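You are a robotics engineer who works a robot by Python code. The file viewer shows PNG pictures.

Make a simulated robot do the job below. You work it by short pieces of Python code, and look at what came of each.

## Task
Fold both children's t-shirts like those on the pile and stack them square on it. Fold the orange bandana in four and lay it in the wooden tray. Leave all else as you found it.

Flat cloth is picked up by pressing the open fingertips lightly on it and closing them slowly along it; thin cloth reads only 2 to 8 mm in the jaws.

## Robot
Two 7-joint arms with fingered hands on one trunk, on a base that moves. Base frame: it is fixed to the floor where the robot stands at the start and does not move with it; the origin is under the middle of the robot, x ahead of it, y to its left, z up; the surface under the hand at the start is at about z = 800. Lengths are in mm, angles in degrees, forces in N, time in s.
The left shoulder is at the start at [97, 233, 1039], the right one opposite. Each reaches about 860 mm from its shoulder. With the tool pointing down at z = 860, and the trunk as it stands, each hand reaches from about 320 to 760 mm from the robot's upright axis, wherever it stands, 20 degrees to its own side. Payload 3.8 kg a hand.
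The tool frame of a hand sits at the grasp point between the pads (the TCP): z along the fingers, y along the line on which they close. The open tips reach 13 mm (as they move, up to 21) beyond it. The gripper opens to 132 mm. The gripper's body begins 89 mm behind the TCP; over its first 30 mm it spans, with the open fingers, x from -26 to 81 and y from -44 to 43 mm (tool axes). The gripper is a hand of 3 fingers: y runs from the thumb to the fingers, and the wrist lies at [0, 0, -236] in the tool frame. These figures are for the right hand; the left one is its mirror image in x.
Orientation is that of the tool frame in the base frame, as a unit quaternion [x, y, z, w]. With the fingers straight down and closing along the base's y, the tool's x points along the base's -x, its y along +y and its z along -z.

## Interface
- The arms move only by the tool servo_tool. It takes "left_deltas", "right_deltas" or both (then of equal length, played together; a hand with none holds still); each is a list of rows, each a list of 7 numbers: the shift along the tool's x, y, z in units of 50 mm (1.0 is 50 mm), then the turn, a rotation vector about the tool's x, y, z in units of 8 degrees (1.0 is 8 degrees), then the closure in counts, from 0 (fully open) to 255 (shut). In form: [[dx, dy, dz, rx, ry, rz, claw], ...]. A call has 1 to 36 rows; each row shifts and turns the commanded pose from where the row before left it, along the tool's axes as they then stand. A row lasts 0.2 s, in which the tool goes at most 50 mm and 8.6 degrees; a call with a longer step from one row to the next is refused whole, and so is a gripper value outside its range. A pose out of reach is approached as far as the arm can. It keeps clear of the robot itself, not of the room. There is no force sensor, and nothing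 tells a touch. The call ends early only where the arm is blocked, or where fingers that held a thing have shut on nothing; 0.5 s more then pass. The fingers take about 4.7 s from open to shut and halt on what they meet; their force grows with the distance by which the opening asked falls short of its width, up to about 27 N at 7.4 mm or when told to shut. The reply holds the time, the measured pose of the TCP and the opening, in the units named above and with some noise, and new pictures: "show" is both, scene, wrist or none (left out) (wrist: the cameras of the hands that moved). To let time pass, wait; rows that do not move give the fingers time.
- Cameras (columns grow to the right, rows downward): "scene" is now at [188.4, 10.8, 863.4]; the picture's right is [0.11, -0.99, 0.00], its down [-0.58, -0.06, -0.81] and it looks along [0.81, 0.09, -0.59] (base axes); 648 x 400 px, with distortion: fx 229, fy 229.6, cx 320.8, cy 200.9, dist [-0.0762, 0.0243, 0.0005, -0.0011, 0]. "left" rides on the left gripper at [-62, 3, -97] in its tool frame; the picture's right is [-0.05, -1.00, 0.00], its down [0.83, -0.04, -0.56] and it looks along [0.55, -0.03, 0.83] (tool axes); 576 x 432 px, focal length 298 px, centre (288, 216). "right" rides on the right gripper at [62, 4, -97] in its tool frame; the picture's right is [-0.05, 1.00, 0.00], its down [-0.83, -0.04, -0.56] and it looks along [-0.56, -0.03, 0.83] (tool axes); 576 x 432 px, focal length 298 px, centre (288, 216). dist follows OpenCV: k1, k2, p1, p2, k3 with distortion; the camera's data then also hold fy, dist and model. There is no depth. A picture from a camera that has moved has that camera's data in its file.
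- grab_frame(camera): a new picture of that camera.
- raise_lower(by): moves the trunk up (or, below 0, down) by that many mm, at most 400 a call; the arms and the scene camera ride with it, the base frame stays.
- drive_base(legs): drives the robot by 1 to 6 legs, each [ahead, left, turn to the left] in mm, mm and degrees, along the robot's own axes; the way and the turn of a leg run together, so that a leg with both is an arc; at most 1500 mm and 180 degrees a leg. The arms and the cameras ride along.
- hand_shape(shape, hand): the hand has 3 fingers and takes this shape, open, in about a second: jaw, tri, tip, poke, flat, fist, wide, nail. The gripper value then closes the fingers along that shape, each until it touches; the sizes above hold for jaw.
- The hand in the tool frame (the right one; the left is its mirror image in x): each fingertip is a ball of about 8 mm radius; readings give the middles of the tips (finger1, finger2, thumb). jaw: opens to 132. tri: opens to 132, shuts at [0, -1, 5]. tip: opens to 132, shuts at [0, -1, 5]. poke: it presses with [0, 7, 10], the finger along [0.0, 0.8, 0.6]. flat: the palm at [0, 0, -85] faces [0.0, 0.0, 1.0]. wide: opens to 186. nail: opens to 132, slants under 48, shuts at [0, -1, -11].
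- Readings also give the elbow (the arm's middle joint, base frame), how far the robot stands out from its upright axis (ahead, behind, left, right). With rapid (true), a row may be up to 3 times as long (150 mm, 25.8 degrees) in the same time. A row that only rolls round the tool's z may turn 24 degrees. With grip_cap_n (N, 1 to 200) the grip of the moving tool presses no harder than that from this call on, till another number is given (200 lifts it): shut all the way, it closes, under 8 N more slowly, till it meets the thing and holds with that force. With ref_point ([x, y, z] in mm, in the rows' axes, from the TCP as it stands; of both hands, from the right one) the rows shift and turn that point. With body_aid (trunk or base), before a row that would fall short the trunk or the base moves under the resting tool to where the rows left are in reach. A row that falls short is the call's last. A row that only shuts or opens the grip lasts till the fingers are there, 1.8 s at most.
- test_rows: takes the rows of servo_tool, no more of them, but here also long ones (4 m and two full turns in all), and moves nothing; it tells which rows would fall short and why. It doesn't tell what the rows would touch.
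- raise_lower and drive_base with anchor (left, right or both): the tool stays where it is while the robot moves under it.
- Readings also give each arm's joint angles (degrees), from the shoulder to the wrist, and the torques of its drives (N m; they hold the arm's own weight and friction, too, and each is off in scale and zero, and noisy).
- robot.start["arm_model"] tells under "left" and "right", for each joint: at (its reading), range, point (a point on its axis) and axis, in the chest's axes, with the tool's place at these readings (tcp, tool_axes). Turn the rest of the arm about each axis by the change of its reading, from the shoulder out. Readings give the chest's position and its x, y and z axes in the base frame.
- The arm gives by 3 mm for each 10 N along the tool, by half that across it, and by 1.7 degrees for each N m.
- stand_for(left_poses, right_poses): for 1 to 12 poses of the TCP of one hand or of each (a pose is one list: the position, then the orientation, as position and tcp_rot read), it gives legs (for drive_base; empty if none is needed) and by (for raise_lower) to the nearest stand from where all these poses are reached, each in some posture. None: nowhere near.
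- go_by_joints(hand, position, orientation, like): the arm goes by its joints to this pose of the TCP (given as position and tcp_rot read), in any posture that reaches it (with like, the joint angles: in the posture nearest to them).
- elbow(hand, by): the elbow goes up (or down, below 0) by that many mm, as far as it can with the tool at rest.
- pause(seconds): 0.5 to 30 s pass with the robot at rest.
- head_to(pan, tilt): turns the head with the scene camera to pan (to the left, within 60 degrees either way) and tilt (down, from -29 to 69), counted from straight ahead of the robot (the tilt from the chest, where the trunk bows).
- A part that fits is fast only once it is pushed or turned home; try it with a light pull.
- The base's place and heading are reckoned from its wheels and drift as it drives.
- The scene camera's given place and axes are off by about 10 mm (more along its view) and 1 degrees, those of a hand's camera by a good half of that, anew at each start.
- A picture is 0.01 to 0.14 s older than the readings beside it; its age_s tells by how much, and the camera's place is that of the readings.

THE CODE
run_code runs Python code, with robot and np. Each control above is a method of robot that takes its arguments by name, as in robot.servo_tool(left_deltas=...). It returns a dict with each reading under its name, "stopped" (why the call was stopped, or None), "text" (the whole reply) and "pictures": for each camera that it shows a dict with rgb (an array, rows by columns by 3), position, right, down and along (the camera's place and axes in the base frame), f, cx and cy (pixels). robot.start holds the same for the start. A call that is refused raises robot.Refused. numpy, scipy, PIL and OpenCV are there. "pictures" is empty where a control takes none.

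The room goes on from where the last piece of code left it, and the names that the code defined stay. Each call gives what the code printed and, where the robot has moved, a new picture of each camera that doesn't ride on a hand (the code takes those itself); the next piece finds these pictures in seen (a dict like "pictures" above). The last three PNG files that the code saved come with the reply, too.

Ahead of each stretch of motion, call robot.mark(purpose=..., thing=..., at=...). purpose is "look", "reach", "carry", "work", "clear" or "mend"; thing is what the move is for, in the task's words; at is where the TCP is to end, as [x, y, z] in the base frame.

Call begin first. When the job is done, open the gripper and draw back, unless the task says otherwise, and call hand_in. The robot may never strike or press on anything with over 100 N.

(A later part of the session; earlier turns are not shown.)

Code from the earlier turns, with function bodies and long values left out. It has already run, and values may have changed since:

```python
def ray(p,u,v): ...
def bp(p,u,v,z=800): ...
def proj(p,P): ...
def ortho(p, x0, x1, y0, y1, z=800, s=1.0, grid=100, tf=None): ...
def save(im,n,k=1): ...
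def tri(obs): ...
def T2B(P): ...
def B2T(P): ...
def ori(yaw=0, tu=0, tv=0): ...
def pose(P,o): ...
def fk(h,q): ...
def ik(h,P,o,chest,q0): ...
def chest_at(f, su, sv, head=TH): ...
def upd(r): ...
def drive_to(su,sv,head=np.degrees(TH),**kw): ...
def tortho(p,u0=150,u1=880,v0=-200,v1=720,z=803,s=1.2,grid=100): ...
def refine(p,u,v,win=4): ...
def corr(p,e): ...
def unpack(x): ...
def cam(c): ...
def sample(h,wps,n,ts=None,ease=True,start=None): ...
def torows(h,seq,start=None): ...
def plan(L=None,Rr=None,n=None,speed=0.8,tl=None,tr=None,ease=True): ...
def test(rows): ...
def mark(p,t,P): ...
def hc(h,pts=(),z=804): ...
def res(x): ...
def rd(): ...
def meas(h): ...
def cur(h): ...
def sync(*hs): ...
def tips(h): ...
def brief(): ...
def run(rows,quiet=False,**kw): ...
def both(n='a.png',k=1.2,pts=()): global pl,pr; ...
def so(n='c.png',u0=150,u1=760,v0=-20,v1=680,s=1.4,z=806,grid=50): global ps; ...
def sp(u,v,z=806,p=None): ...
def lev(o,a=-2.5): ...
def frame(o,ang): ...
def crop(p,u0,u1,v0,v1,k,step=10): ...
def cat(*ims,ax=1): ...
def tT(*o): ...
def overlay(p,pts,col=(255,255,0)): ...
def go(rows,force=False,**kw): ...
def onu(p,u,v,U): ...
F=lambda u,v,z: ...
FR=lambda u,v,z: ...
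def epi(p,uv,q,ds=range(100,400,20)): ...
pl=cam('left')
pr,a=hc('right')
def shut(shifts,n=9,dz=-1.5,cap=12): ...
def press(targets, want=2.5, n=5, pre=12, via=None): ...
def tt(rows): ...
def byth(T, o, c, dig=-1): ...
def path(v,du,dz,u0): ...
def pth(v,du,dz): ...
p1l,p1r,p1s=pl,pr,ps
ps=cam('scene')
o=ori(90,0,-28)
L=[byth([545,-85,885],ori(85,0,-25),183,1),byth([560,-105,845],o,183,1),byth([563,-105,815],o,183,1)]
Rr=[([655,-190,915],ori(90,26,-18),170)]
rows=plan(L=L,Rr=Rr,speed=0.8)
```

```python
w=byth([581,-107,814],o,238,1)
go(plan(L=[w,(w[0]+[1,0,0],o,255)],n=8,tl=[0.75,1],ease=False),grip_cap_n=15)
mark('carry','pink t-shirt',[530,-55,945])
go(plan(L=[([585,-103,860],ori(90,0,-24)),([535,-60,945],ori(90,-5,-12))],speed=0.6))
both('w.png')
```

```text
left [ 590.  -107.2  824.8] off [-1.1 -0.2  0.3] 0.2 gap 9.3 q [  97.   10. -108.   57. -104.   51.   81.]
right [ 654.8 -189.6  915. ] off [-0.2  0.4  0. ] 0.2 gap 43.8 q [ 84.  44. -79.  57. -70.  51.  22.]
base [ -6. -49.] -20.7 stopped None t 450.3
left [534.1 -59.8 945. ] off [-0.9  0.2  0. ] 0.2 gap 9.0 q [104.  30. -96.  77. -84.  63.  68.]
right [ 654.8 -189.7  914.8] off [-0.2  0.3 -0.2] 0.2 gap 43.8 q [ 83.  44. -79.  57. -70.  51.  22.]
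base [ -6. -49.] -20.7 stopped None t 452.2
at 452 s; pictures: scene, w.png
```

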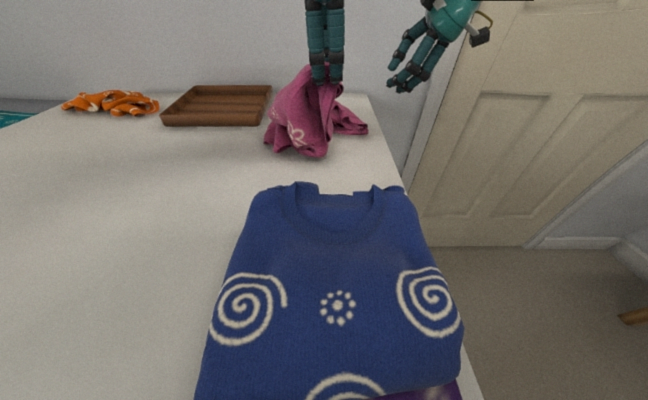

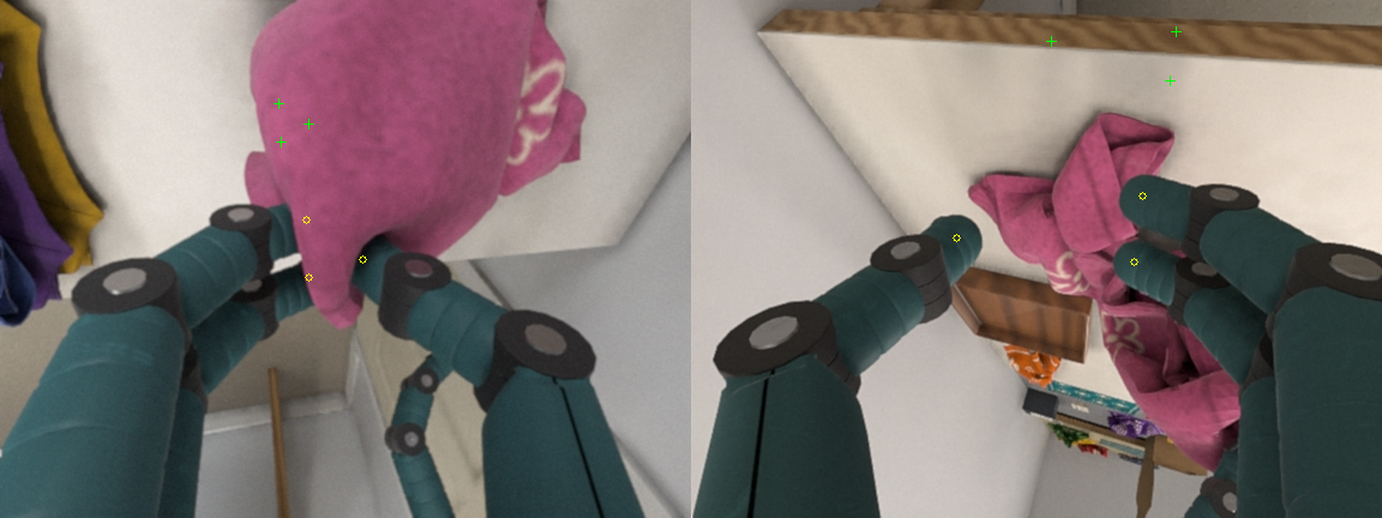

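```python
ps=cam('scene')
save(np.rot90(crop(pr,220,480,80,410,4),2).copy(),'a.png');save(crop(ps,255,385,50,165,10),'c.png')
```

```text
at 453 s; pictures: a.png, c.png
```

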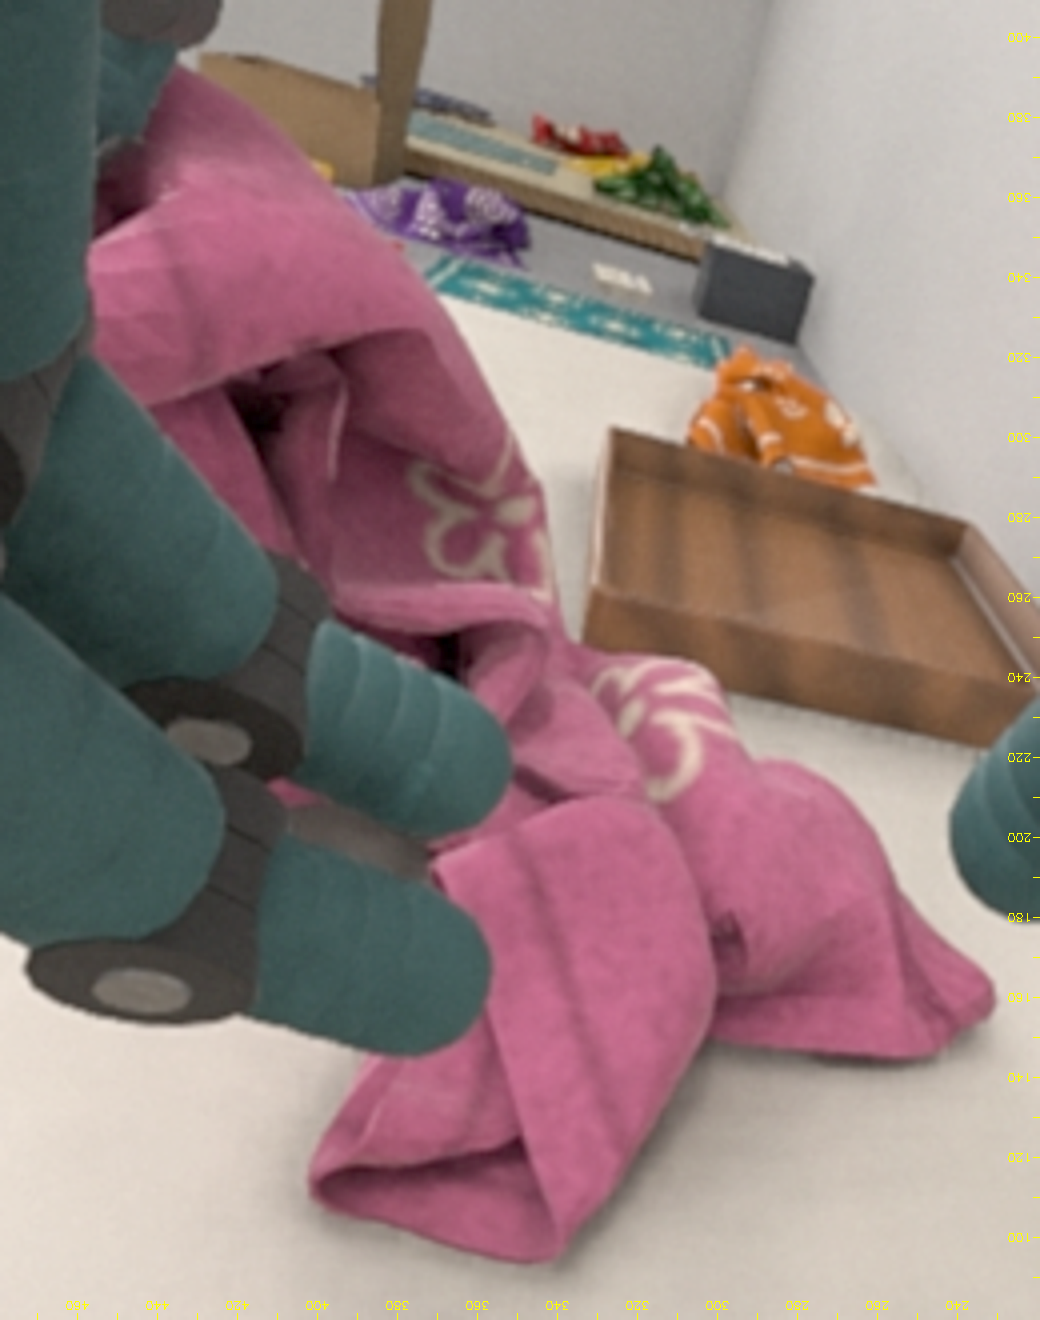

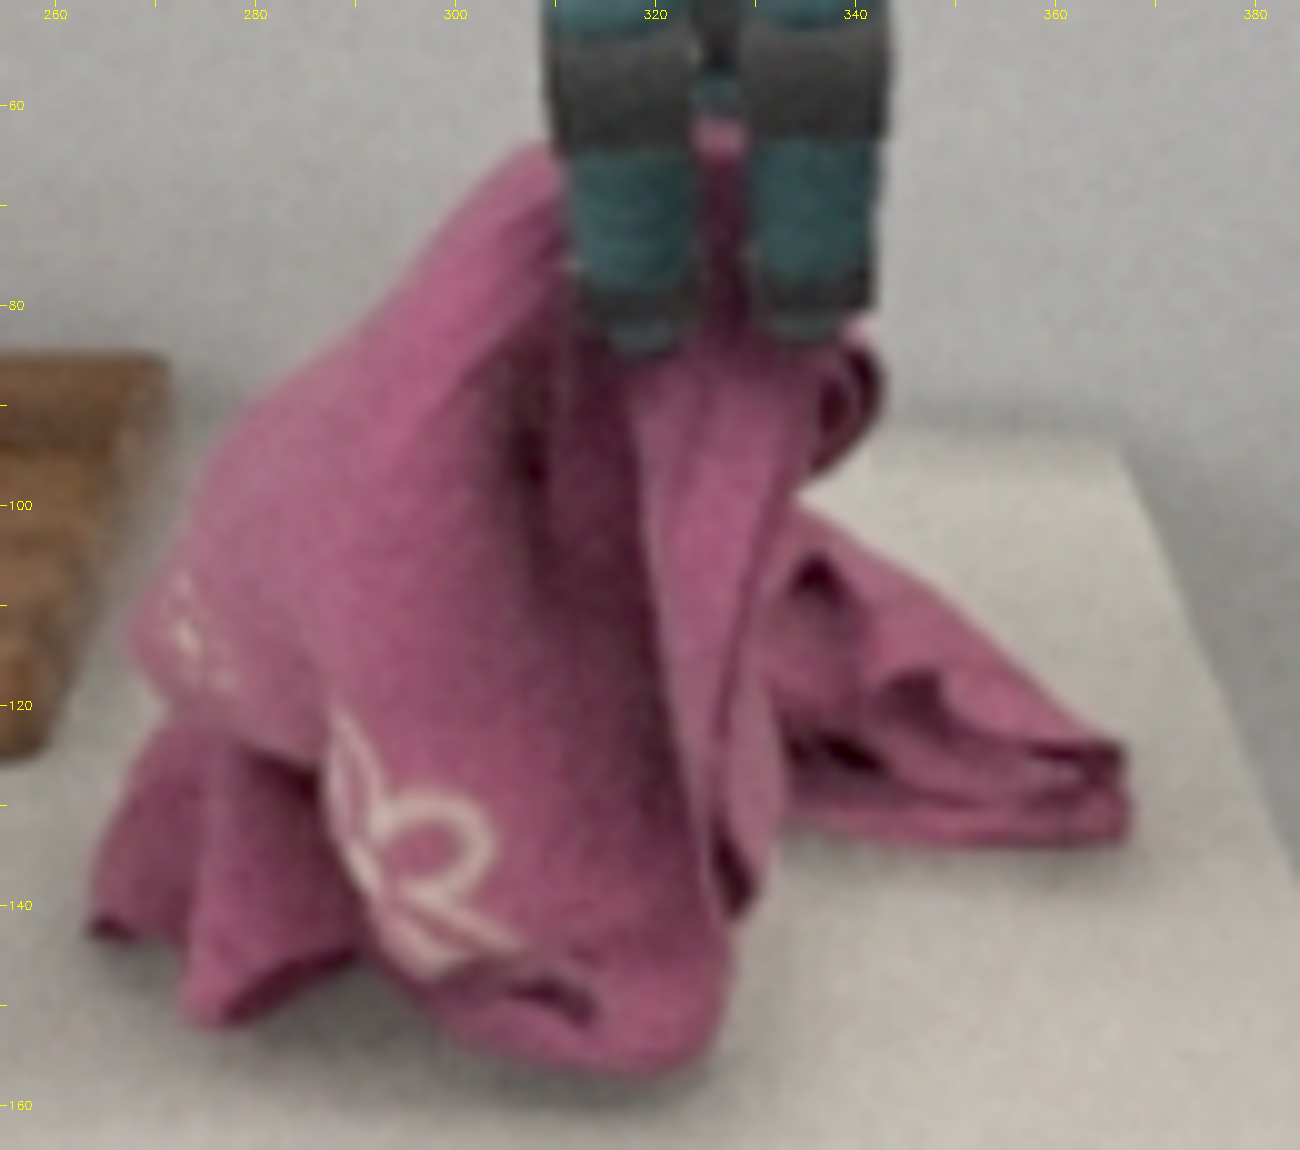

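```python
mark('reach','pink t-shirt',[560,-190,930])
rows=plan(Rr=[([560,-185,925],ori(90,48,-5),110)],speed=0.9)
go(rows)
both('w.png');save(np.rot90(crop(pr,130,450,20,330,4),2).copy(),'a.png')
```

```text
left [534.6 -60.  944.9] off [-0.4 -0.  -0.1] 0.2 gap 9.0 q [104.  30. -95.  77. -84.  64.  68.]
right [ 560.4 -184.6  926. ] off [0.4 0.4 1. ] 0.5 gap 73.8 q [ 70.  54. -67.  69. -51.  58.  11.]
base [ -6. -49.] -20.7 stopped None t 454.2
at 454 s; pictures: scene, w.png, a.png
```

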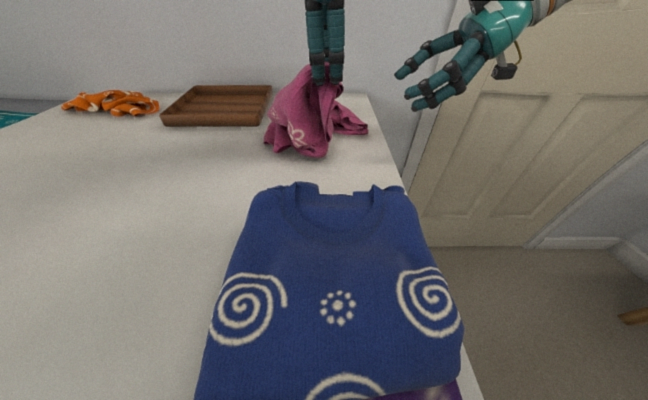

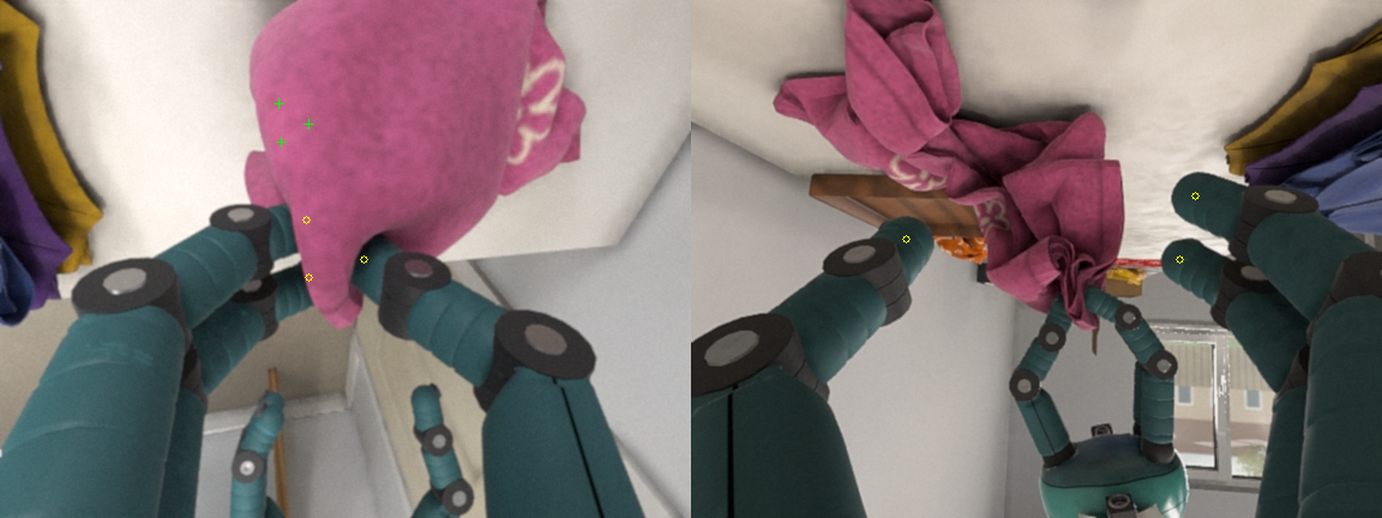

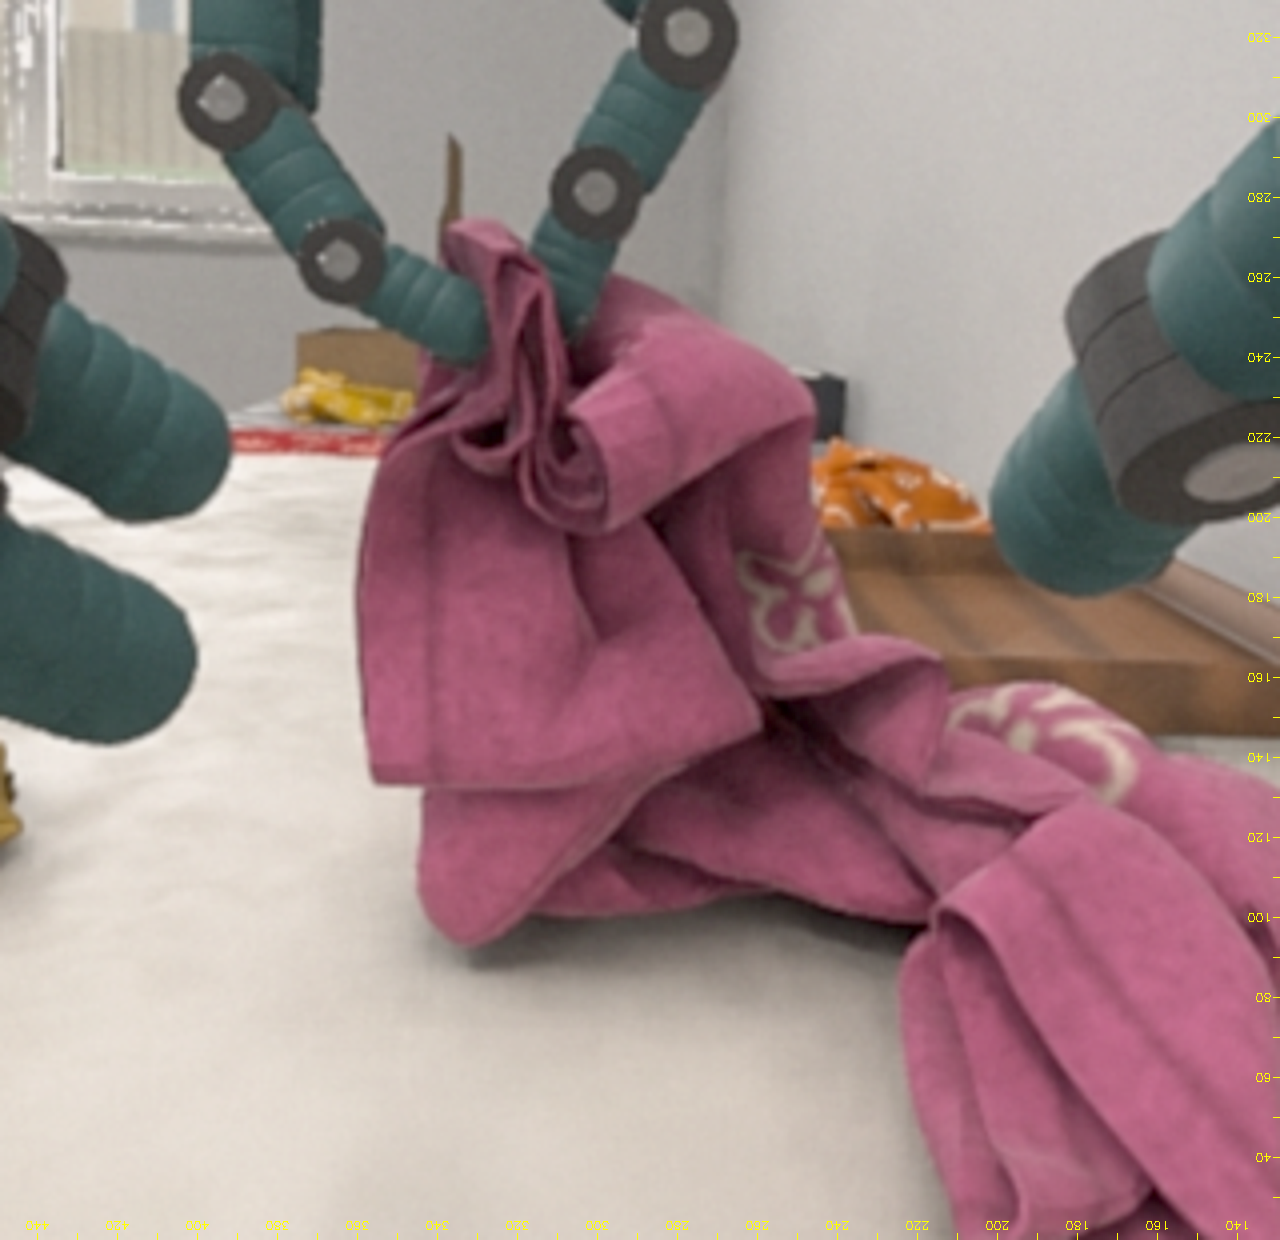

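```python
ps=cam('scene');pr=cam('right')
save(np.rot90(crop(pr,270,375,180,290,10),2).copy(),'a.png');save(crop(ps,290,360,60,160,10),'c.png')
print('corner',tT((pr,356,134),(ps,328,141)))
print('band mid',tT((pr,360,180),(ps,329,115)))
print('seam end',[onu(pr,260,148,U) for U in (570,580,590)])
```

```text
corner (array([522.5, -62.1, 846.9]), [array([-2. ,  3.1]), array([0.7, 1.6])])
band mid (array([520. , -62.7, 889. ]), [array([-3.9,  7.3]), array([1.2, 4.2])])
seam end [array([ 570., -219.,  918.]), array([ 580., -166.,  898.]), array([ 590., -113.,  878.])]
at 454 s; pictures: a.png, c.png
```

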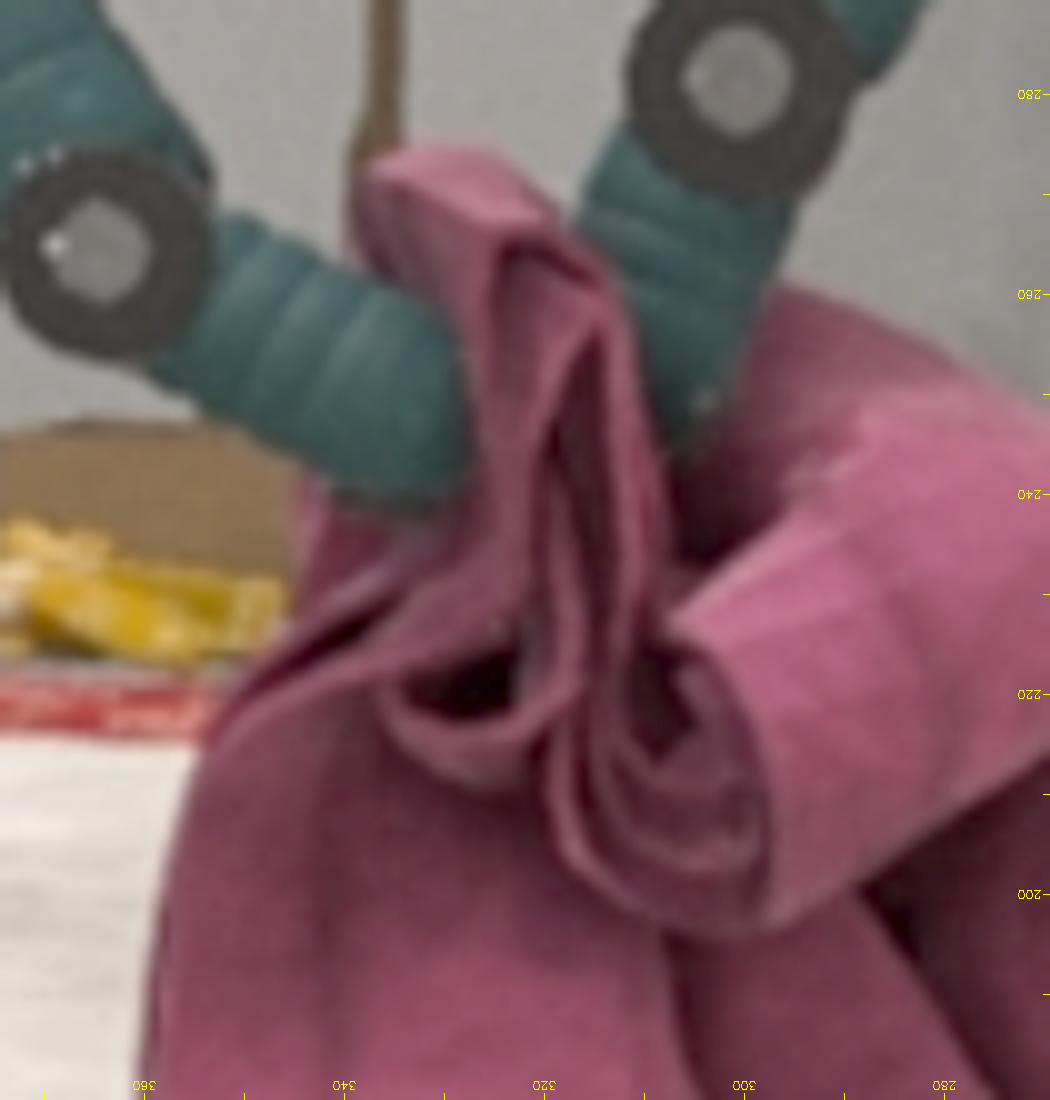

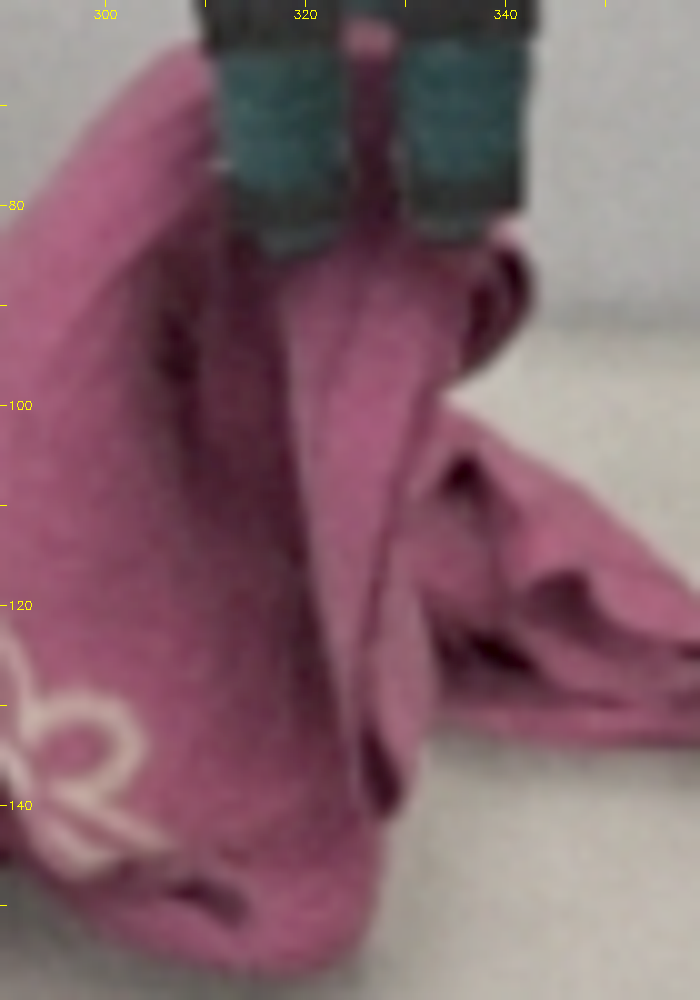

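```python
mark('carry','pink t-shirt',[480,265,835])
drive_to(-35,190);sync();brief()
both('w.png');so()
```

```text
left [507.1 176.6 945. ] off [0. 0. 0.] 0.0 gap 9.0 q [104.  30. -95.  77. -84.  64.  68.]
right [533.8  51.9 925.4] off [0. 0. 0.] 0.0 gap 74.1 q [ 70.  54. -67.  69. -51.  58.  11.]
base [-37. 187.] -20.6 stopped None t 457.0
at 457 s; pictures: scene, w.png, c.png
```

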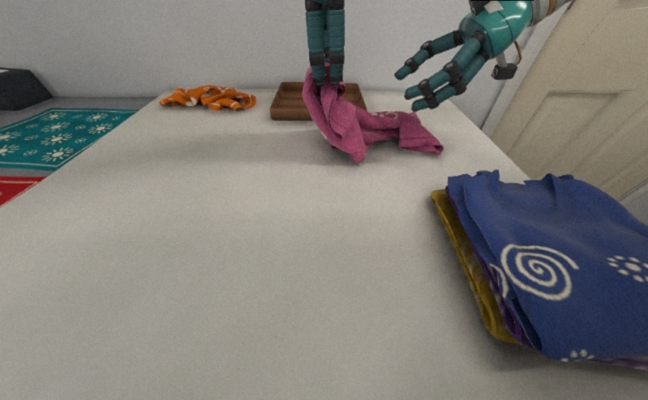

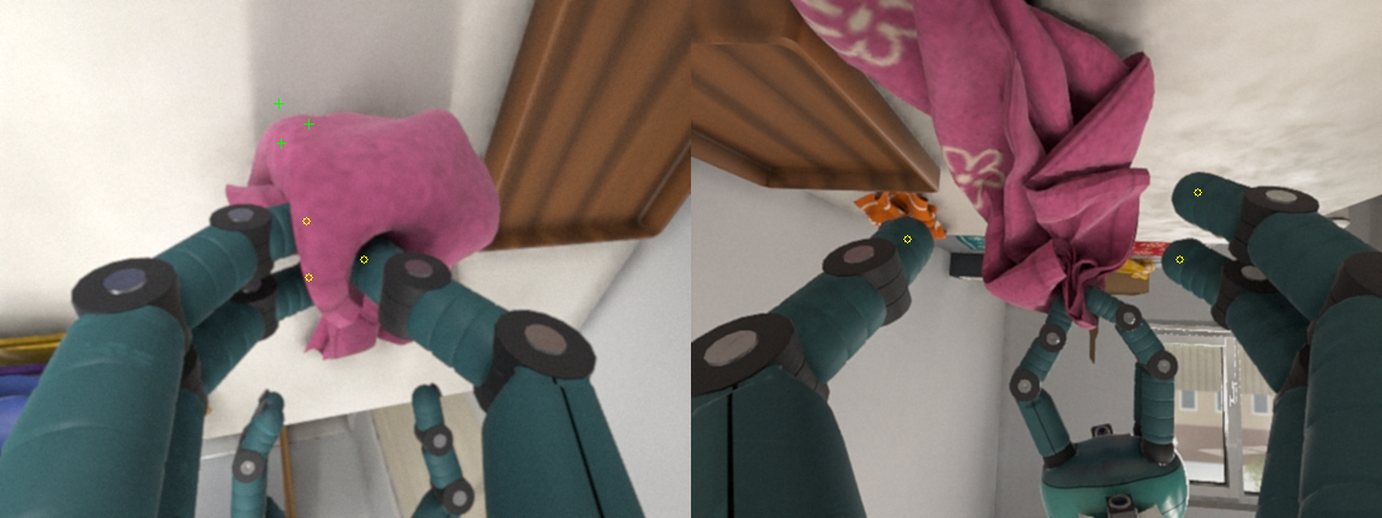

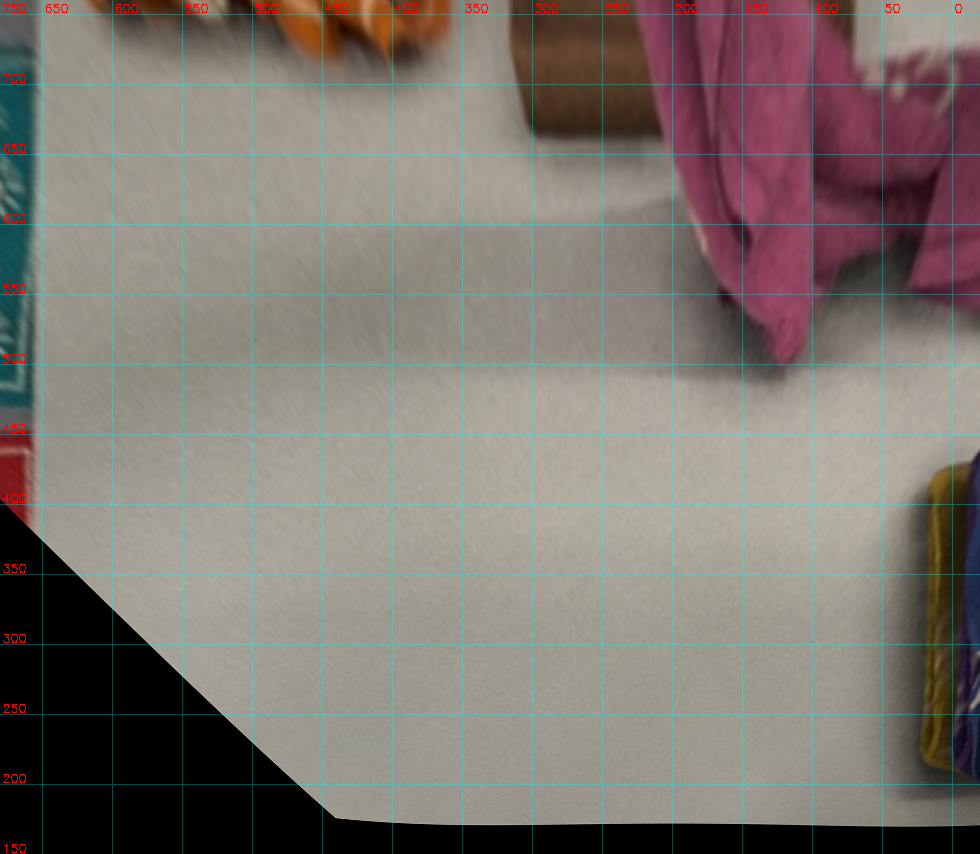

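```python
mark('carry','pink t-shirt',[470,345,838])
go(plan(L=[([455,260,915],ori(90,-5,-8)),([450,310,870],ori(90,-5,-4)),([472,345,838],ori(90,-5,0))],speed=0.7))
both('w.png');so(u0=300,u1=720,v0=0,v1=480,s=2)
```

```text
left [473.3 345.9 843.2] off [1.3 0.9 5.2] 0.3 gap 9.0 q [ 90.  48. -98.  84. -80.  60.  50.]
right [533.4  52.7 926.2] off [-0.4  0.8  0.8] 0.1 gap 74.1 q [ 70.  54. -67.  69. -51.  58.  11.]
base [-37. 187.] -20.6 stopped None t 459.3
at 460 s; pictures: scene, w.png, c.png
```

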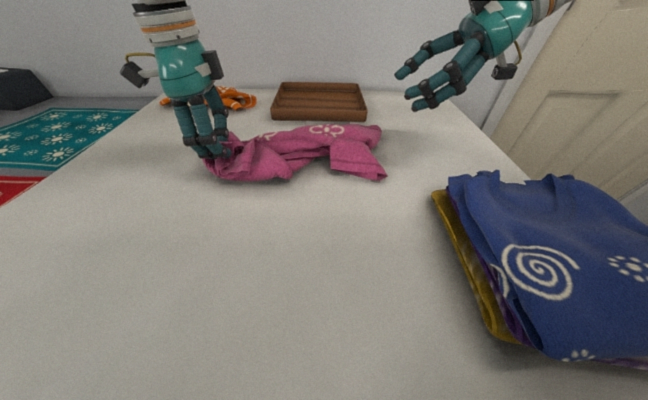

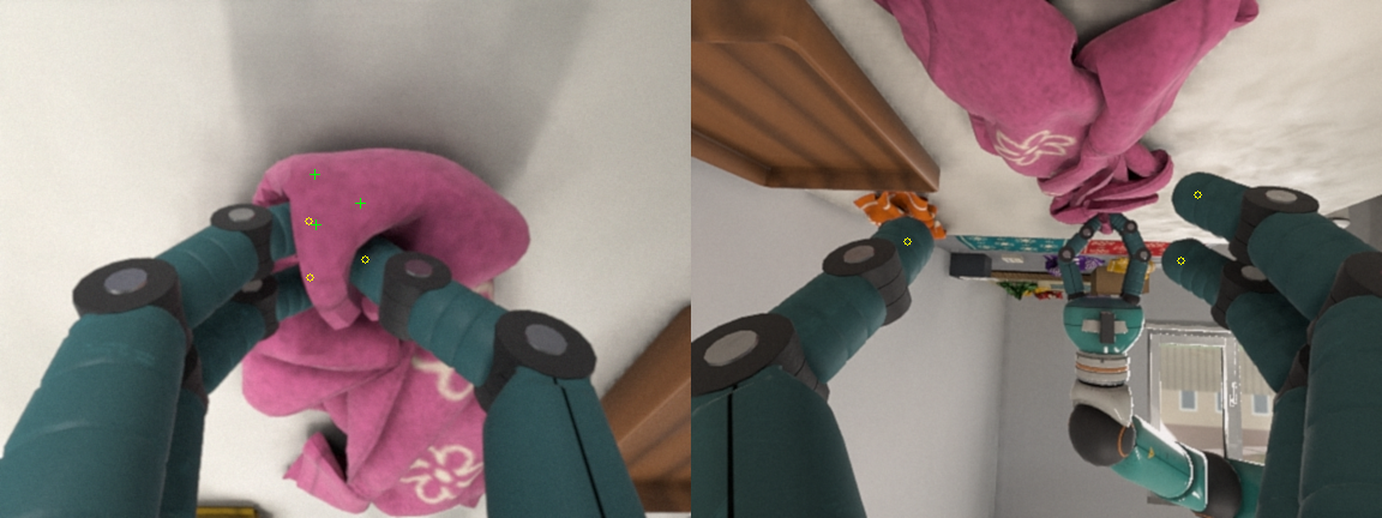

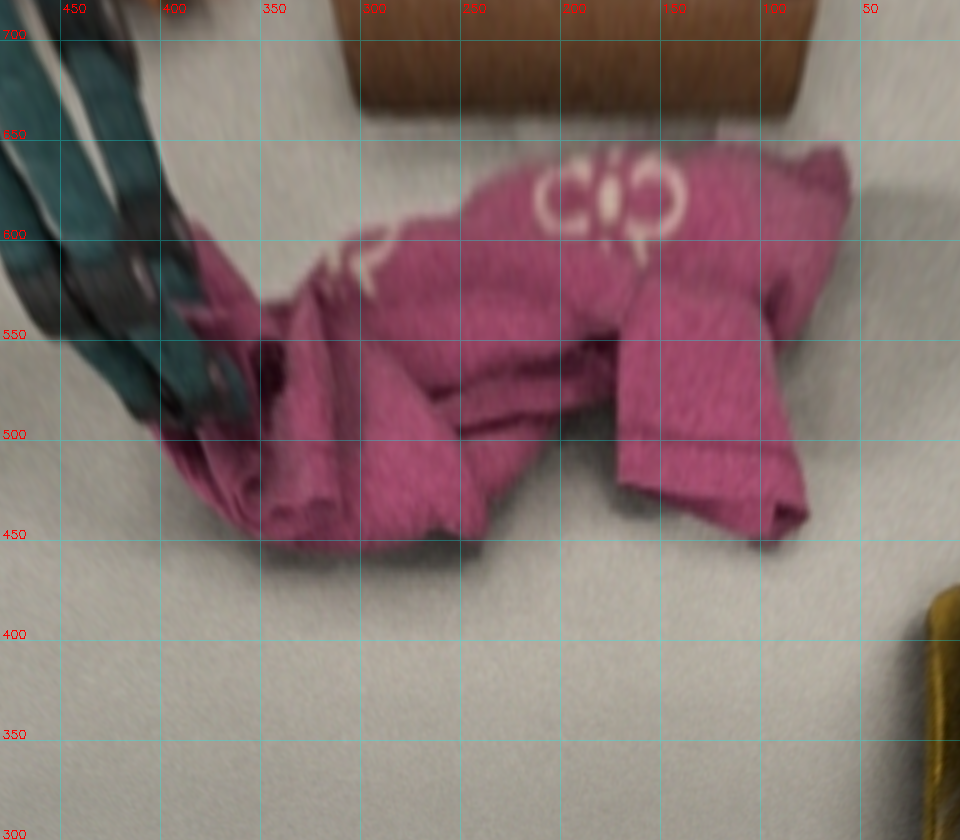

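```python
mark('clear','pink t-shirt',[465,350,925])
rows=plan(L=[([472,346,850],None,200),([470,352,880],None,175),([462,352,925],ori(90,-2,0),175)],n=9,tl=[0.45,0.75,1],ease=False)
go(rows)
both('w.png');so(u0=300,u1=720,v0=0,v1=480,s=2);save(crop(pl,150,480,60,400,3),'a.png')
```

```text
left [463.2 352.1 929.7] off [1.2 0.1 4.7] 0.8 gap 39.6 q [100.  54. -97.  91. -77.  68.  53.]
right [533.4  52.9 925.8] off [-0.4  0.9  0.4] 0.0 gap 74.1 q [ 70.  54. -67.  69. -51.  58.  11.]
base [-37. 187.] -20.6 stopped None t 462.6
at 463 s; pictures: scene, w.png, c.png, a.png
```

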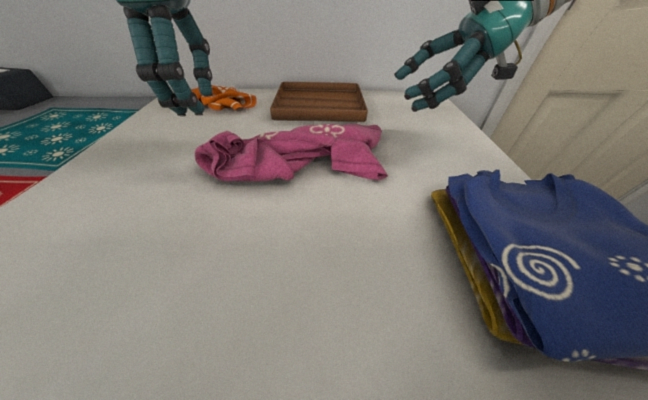

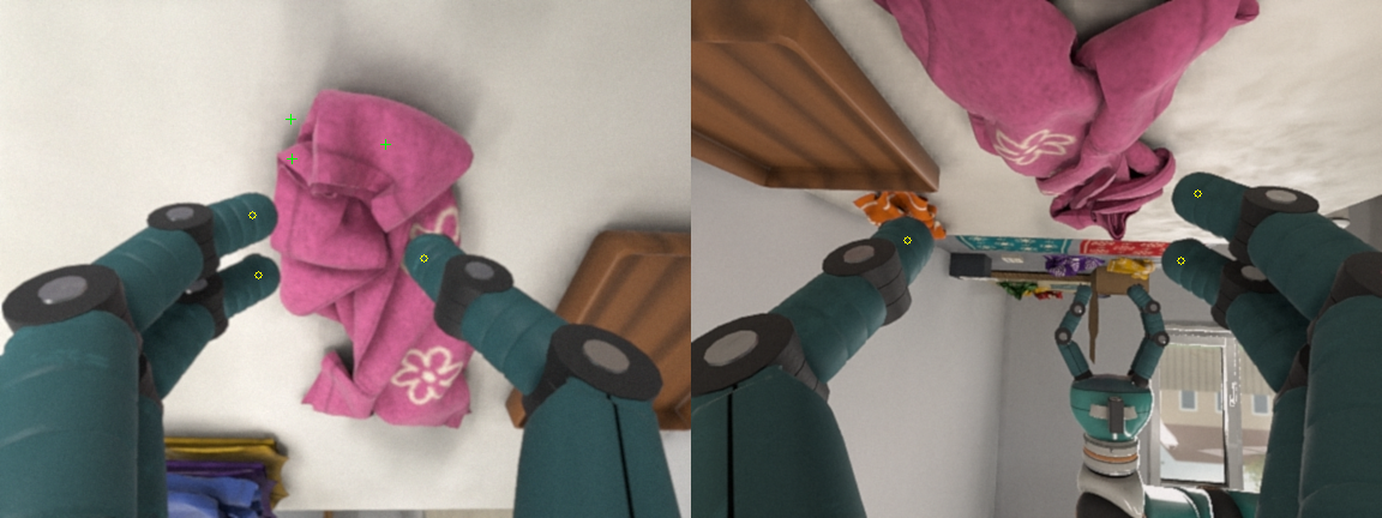

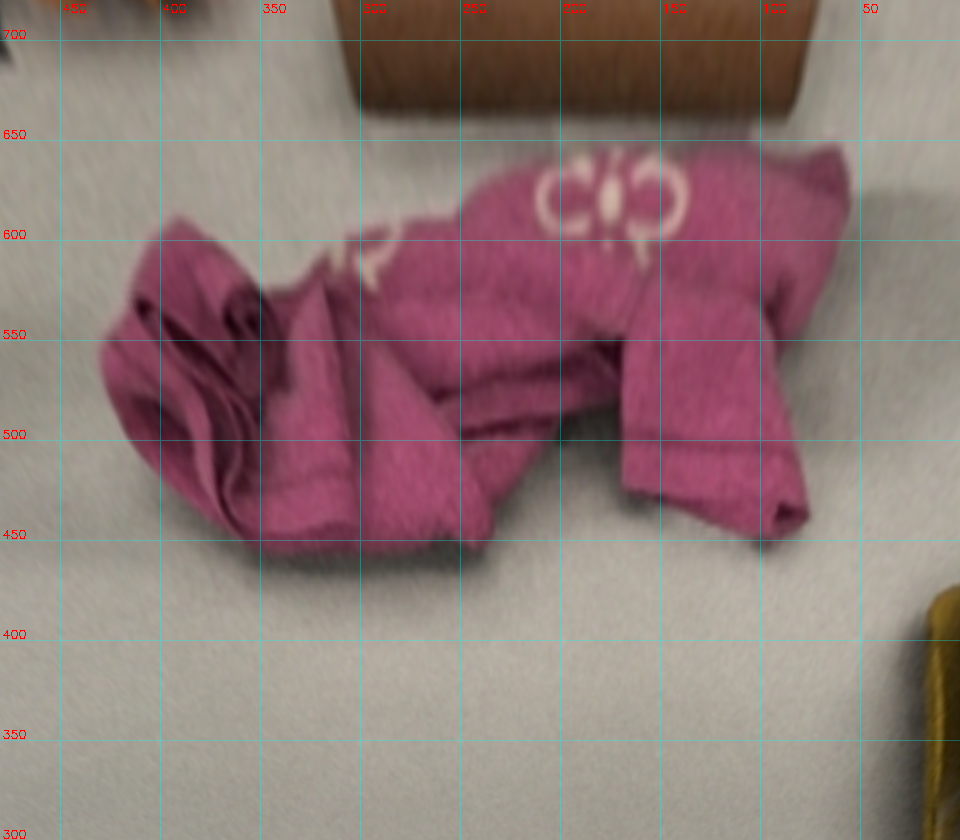

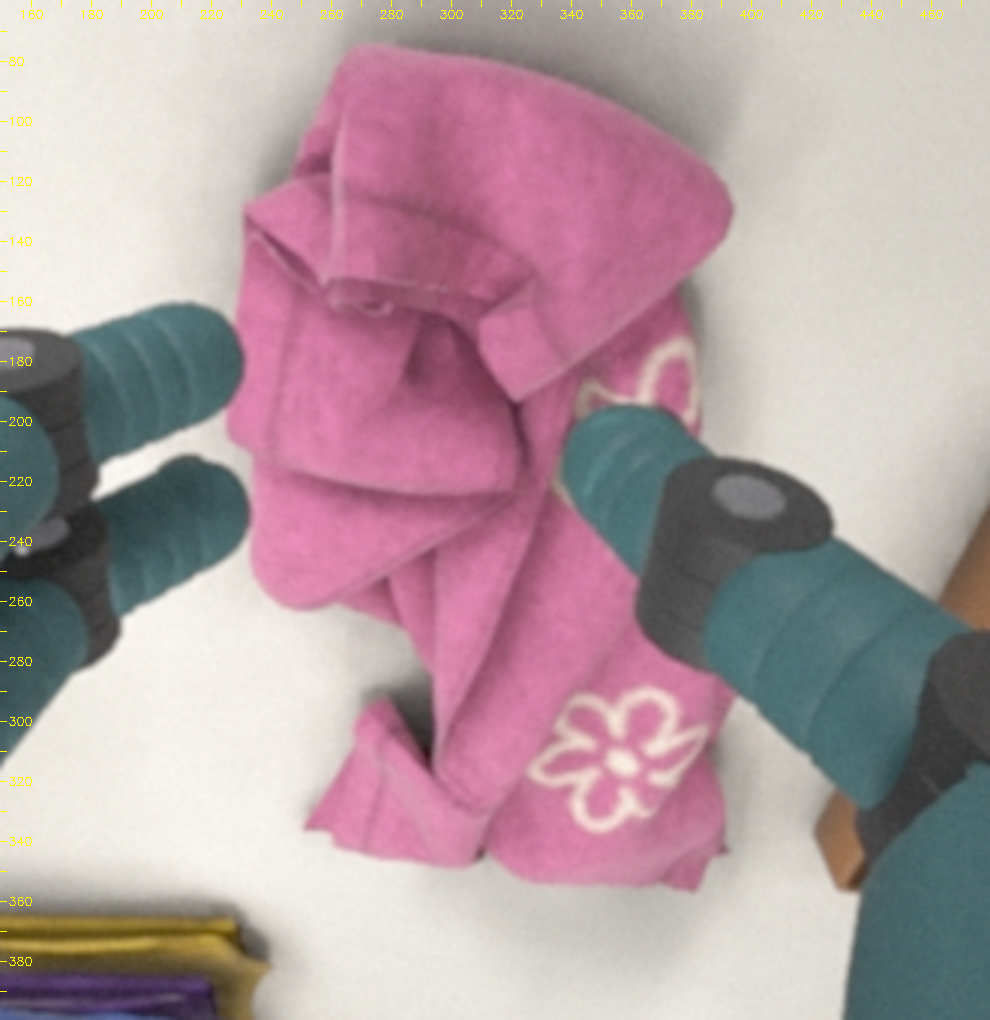

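```python
sync()
save(crop(ps,185,305,120,195,11),'c.png');save(crop(pl,205,345,105,275,7),'a.png');save(np.rot90(crop(pr,285,415,95,210,9),2).copy(),'b.png')
```

```text
at 463 s; pictures: c.png, a.png, b.png
```

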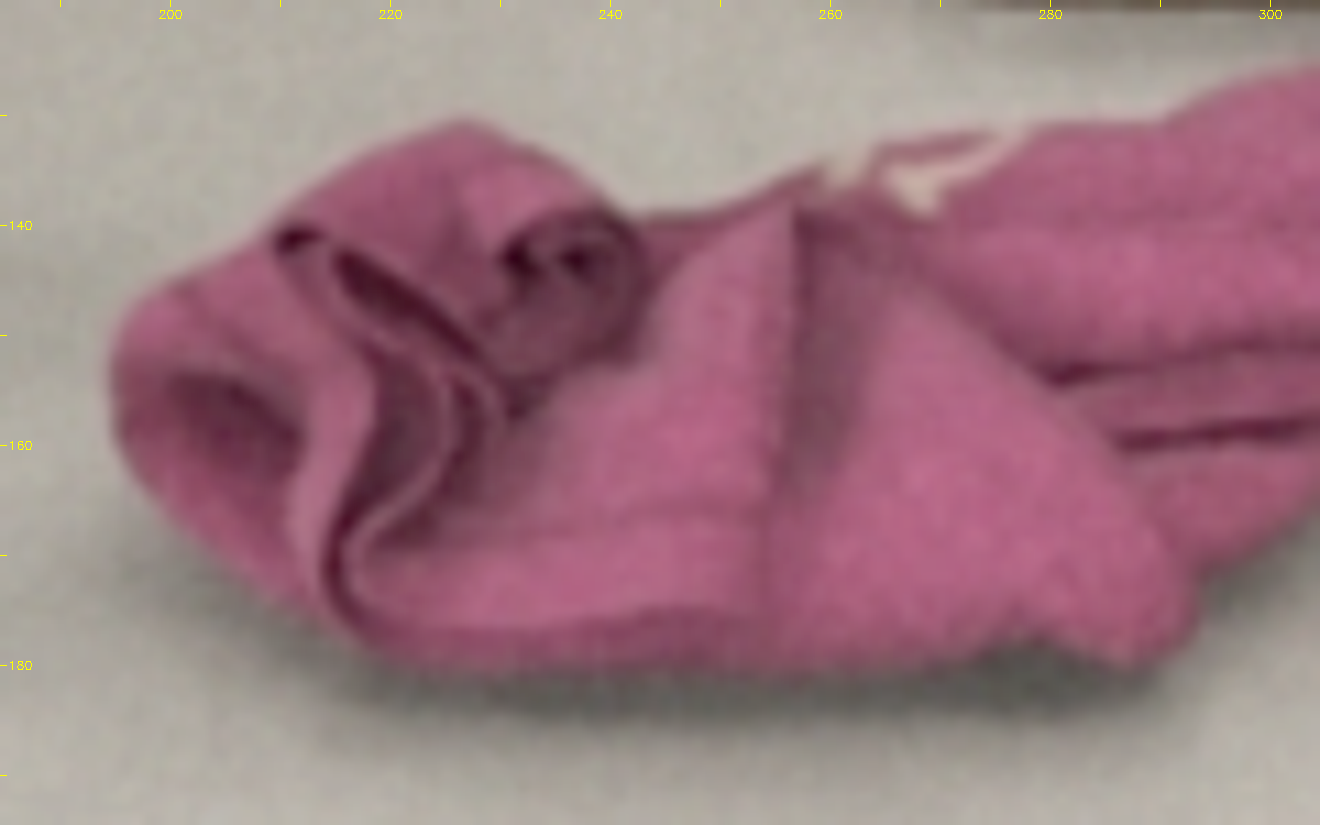

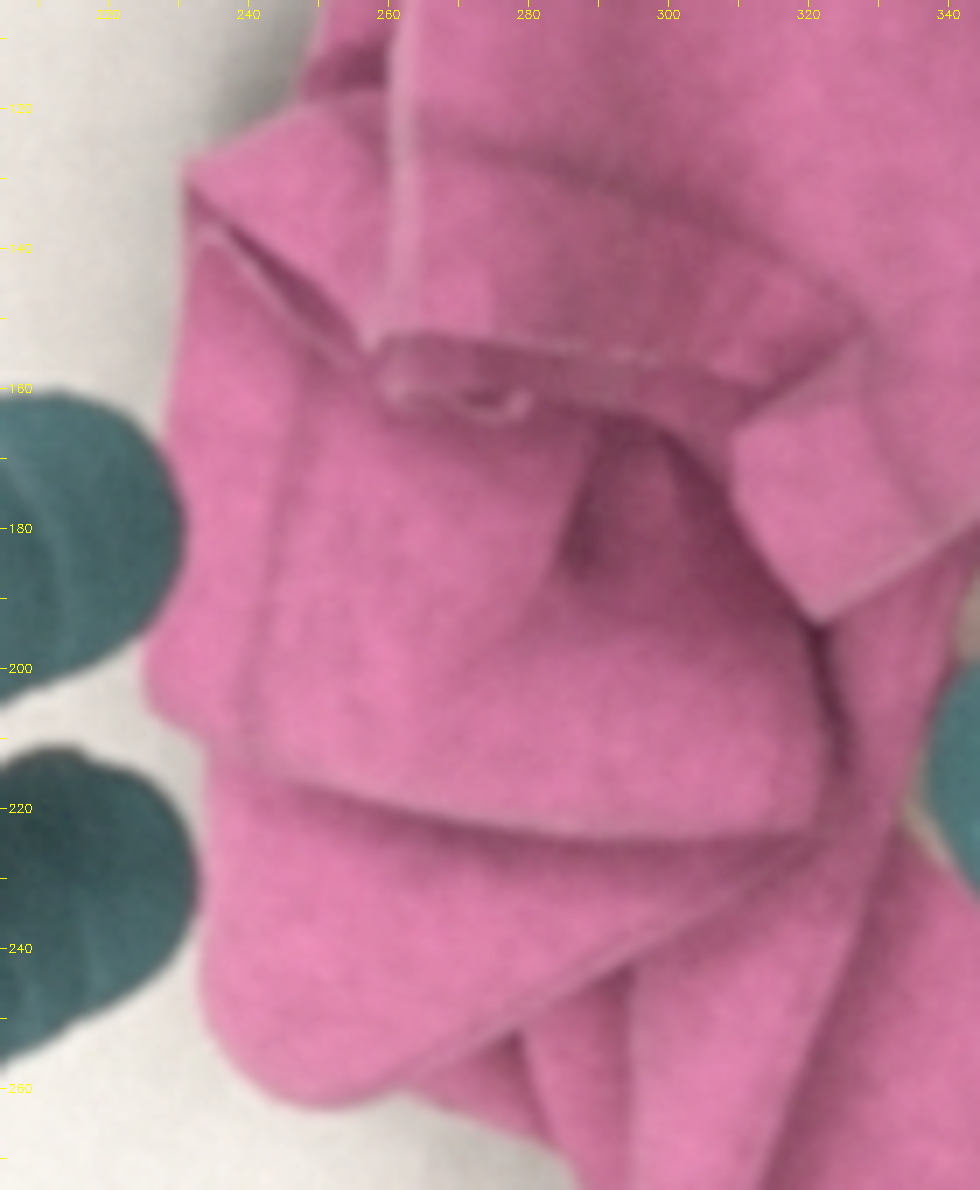

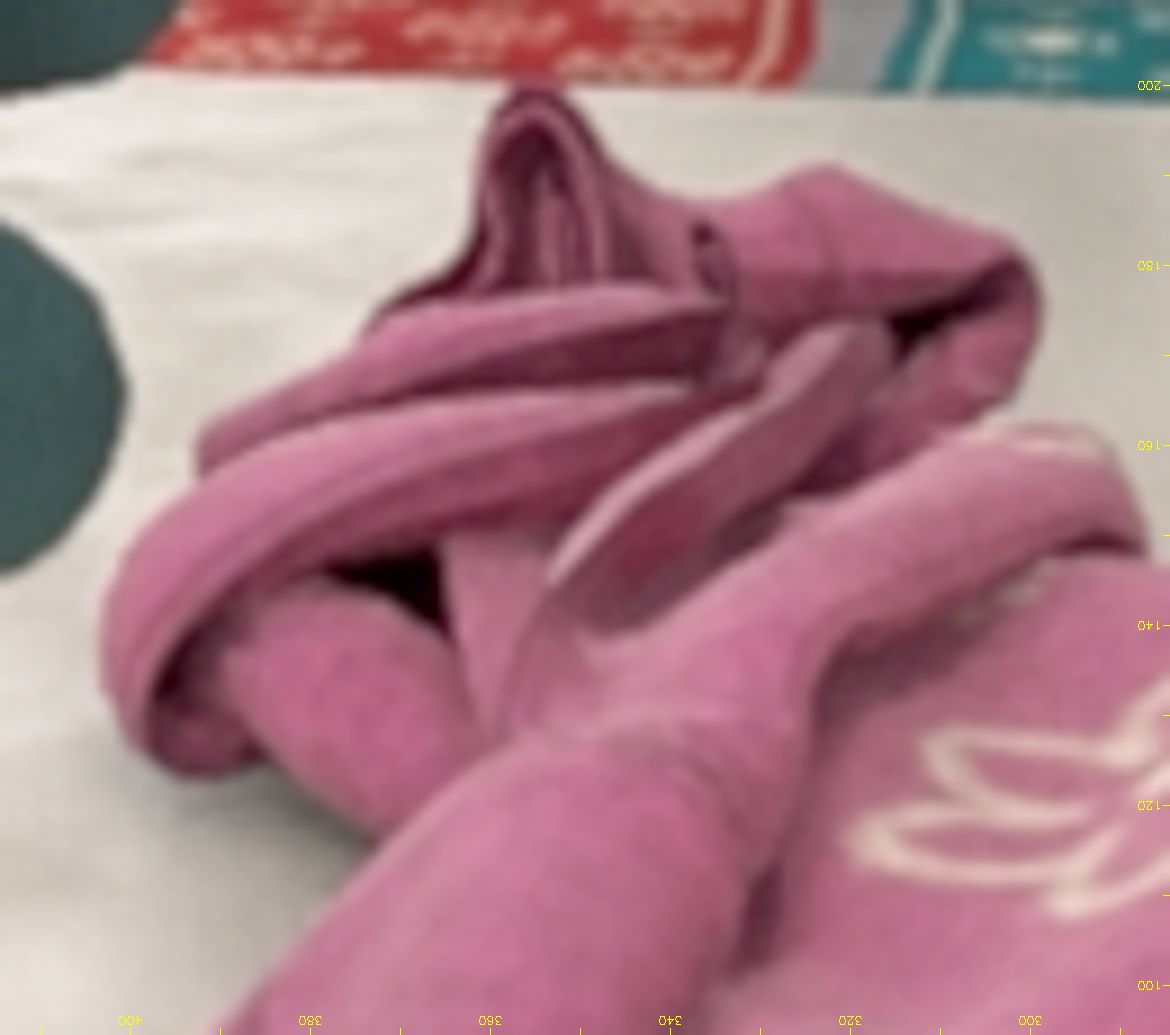

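```python
print('A',tT((pl,226,206),(ps,254,176),(pr,392,159)))
print('stitch at seam',tT((pl,241,213),(ps,254,166)))
print('seam far',tT((pl,320,222),(ps,256,139),(pr,335,177)))
print('hem left',tT((pl,234,138),(ps,217,172)))
print('lower tip',tT((pl,243,260),(ps,289,176),(pr,400,140)))
print('ridge',tT((pl,259,153),(ps,211,141),(pr,355,199)))
print('loop',tT((pl,321,193),(ps,241,140),(pr,336,183)))
A=tT((pl,226,206),(ps,254,176),(pr,392,159))[0]
for px in ((380,168),(370,174),(355,177)): 
    p=pr;d=[sp(px[0],px[1],z,p) for z in (830,835,840,845,850)];print(px,[tuple(x) for x in d])
```

```text
A (array([427.7, 288.6, 826.6]), [array([ 8.6, -1.4]), array([0.1, 1.2]), array([4.9, 2.5])])
stitch at seam (array([435.1, 288.8, 840.5]), [array([1. , 1.7]), array([-0.7,  0.7])])
seam far (array([496.8, 293.1, 849.4]), [array([ 4.2, -2.6]), array([1.5, 0.9]), array([2.3, 2.1])])
hem left (array([431.6, 345.6, 832.4]), [array([0.7, 1. ]), array([-0.5,  0.3])])
lower tip (array([435.7, 233.7, 825.4]), [array([ 3.9, -5.6]), array([ 2.1, -1.3]), array([5. , 2.4])])
ridge (array([458.9, 352. , 865.1]), [array([15.4, -1.6]), array([0.8, 2.6]), array([5.2, 3.4])])
loop (array([493.9, 317.8, 849.6]), [array([ 3.3, -2.3]), array([1.3, 0.6]), array([1.7, 1.5])])
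(380, 168) [(np.float64(443.5), np.float64(304.9), np.float64(830.0)), (np.float64(447.1), np.float64(289.3), np.float64(835.0)), (np.float64(450.8), np.float64(273.8), np.float64(840.0)), (np.float64(454.4), np.float64(258.2), np.float64(845.0)), (np.float64(458.1), np.float64(242.7), np.float64(850.0))]
(370, 174) [(np.float64(450.1), np.float64(332.0), np.float64(830.0)), (np.float64(453.5), np.float64(315.3), np.float64(835.0)), (np.float64(456.9), np.float64(298.6), np.float64(840.0)), (np.float64(460.2), np.float64(281.9), np.float64(845.0)), (np.float64(463.6), np.float64(265.2), np.float64(850.0))]
(355, 177) [(np.float64(467.3), np.float64(348.9), np.float64(830.0)), (np.float64(469.9), np.float64(331.5), np.float64(835.0)), (np.float64(472.6), np.float64(314.0), np.float64(840.0)), (np.float64(475.2), np.float64(296.6), np.float64(845.0)), (np.float64(477.8), np.float64(279.2), np.float64(850.0))]
at 463 s; pictures: none, as the robot has not moved
```

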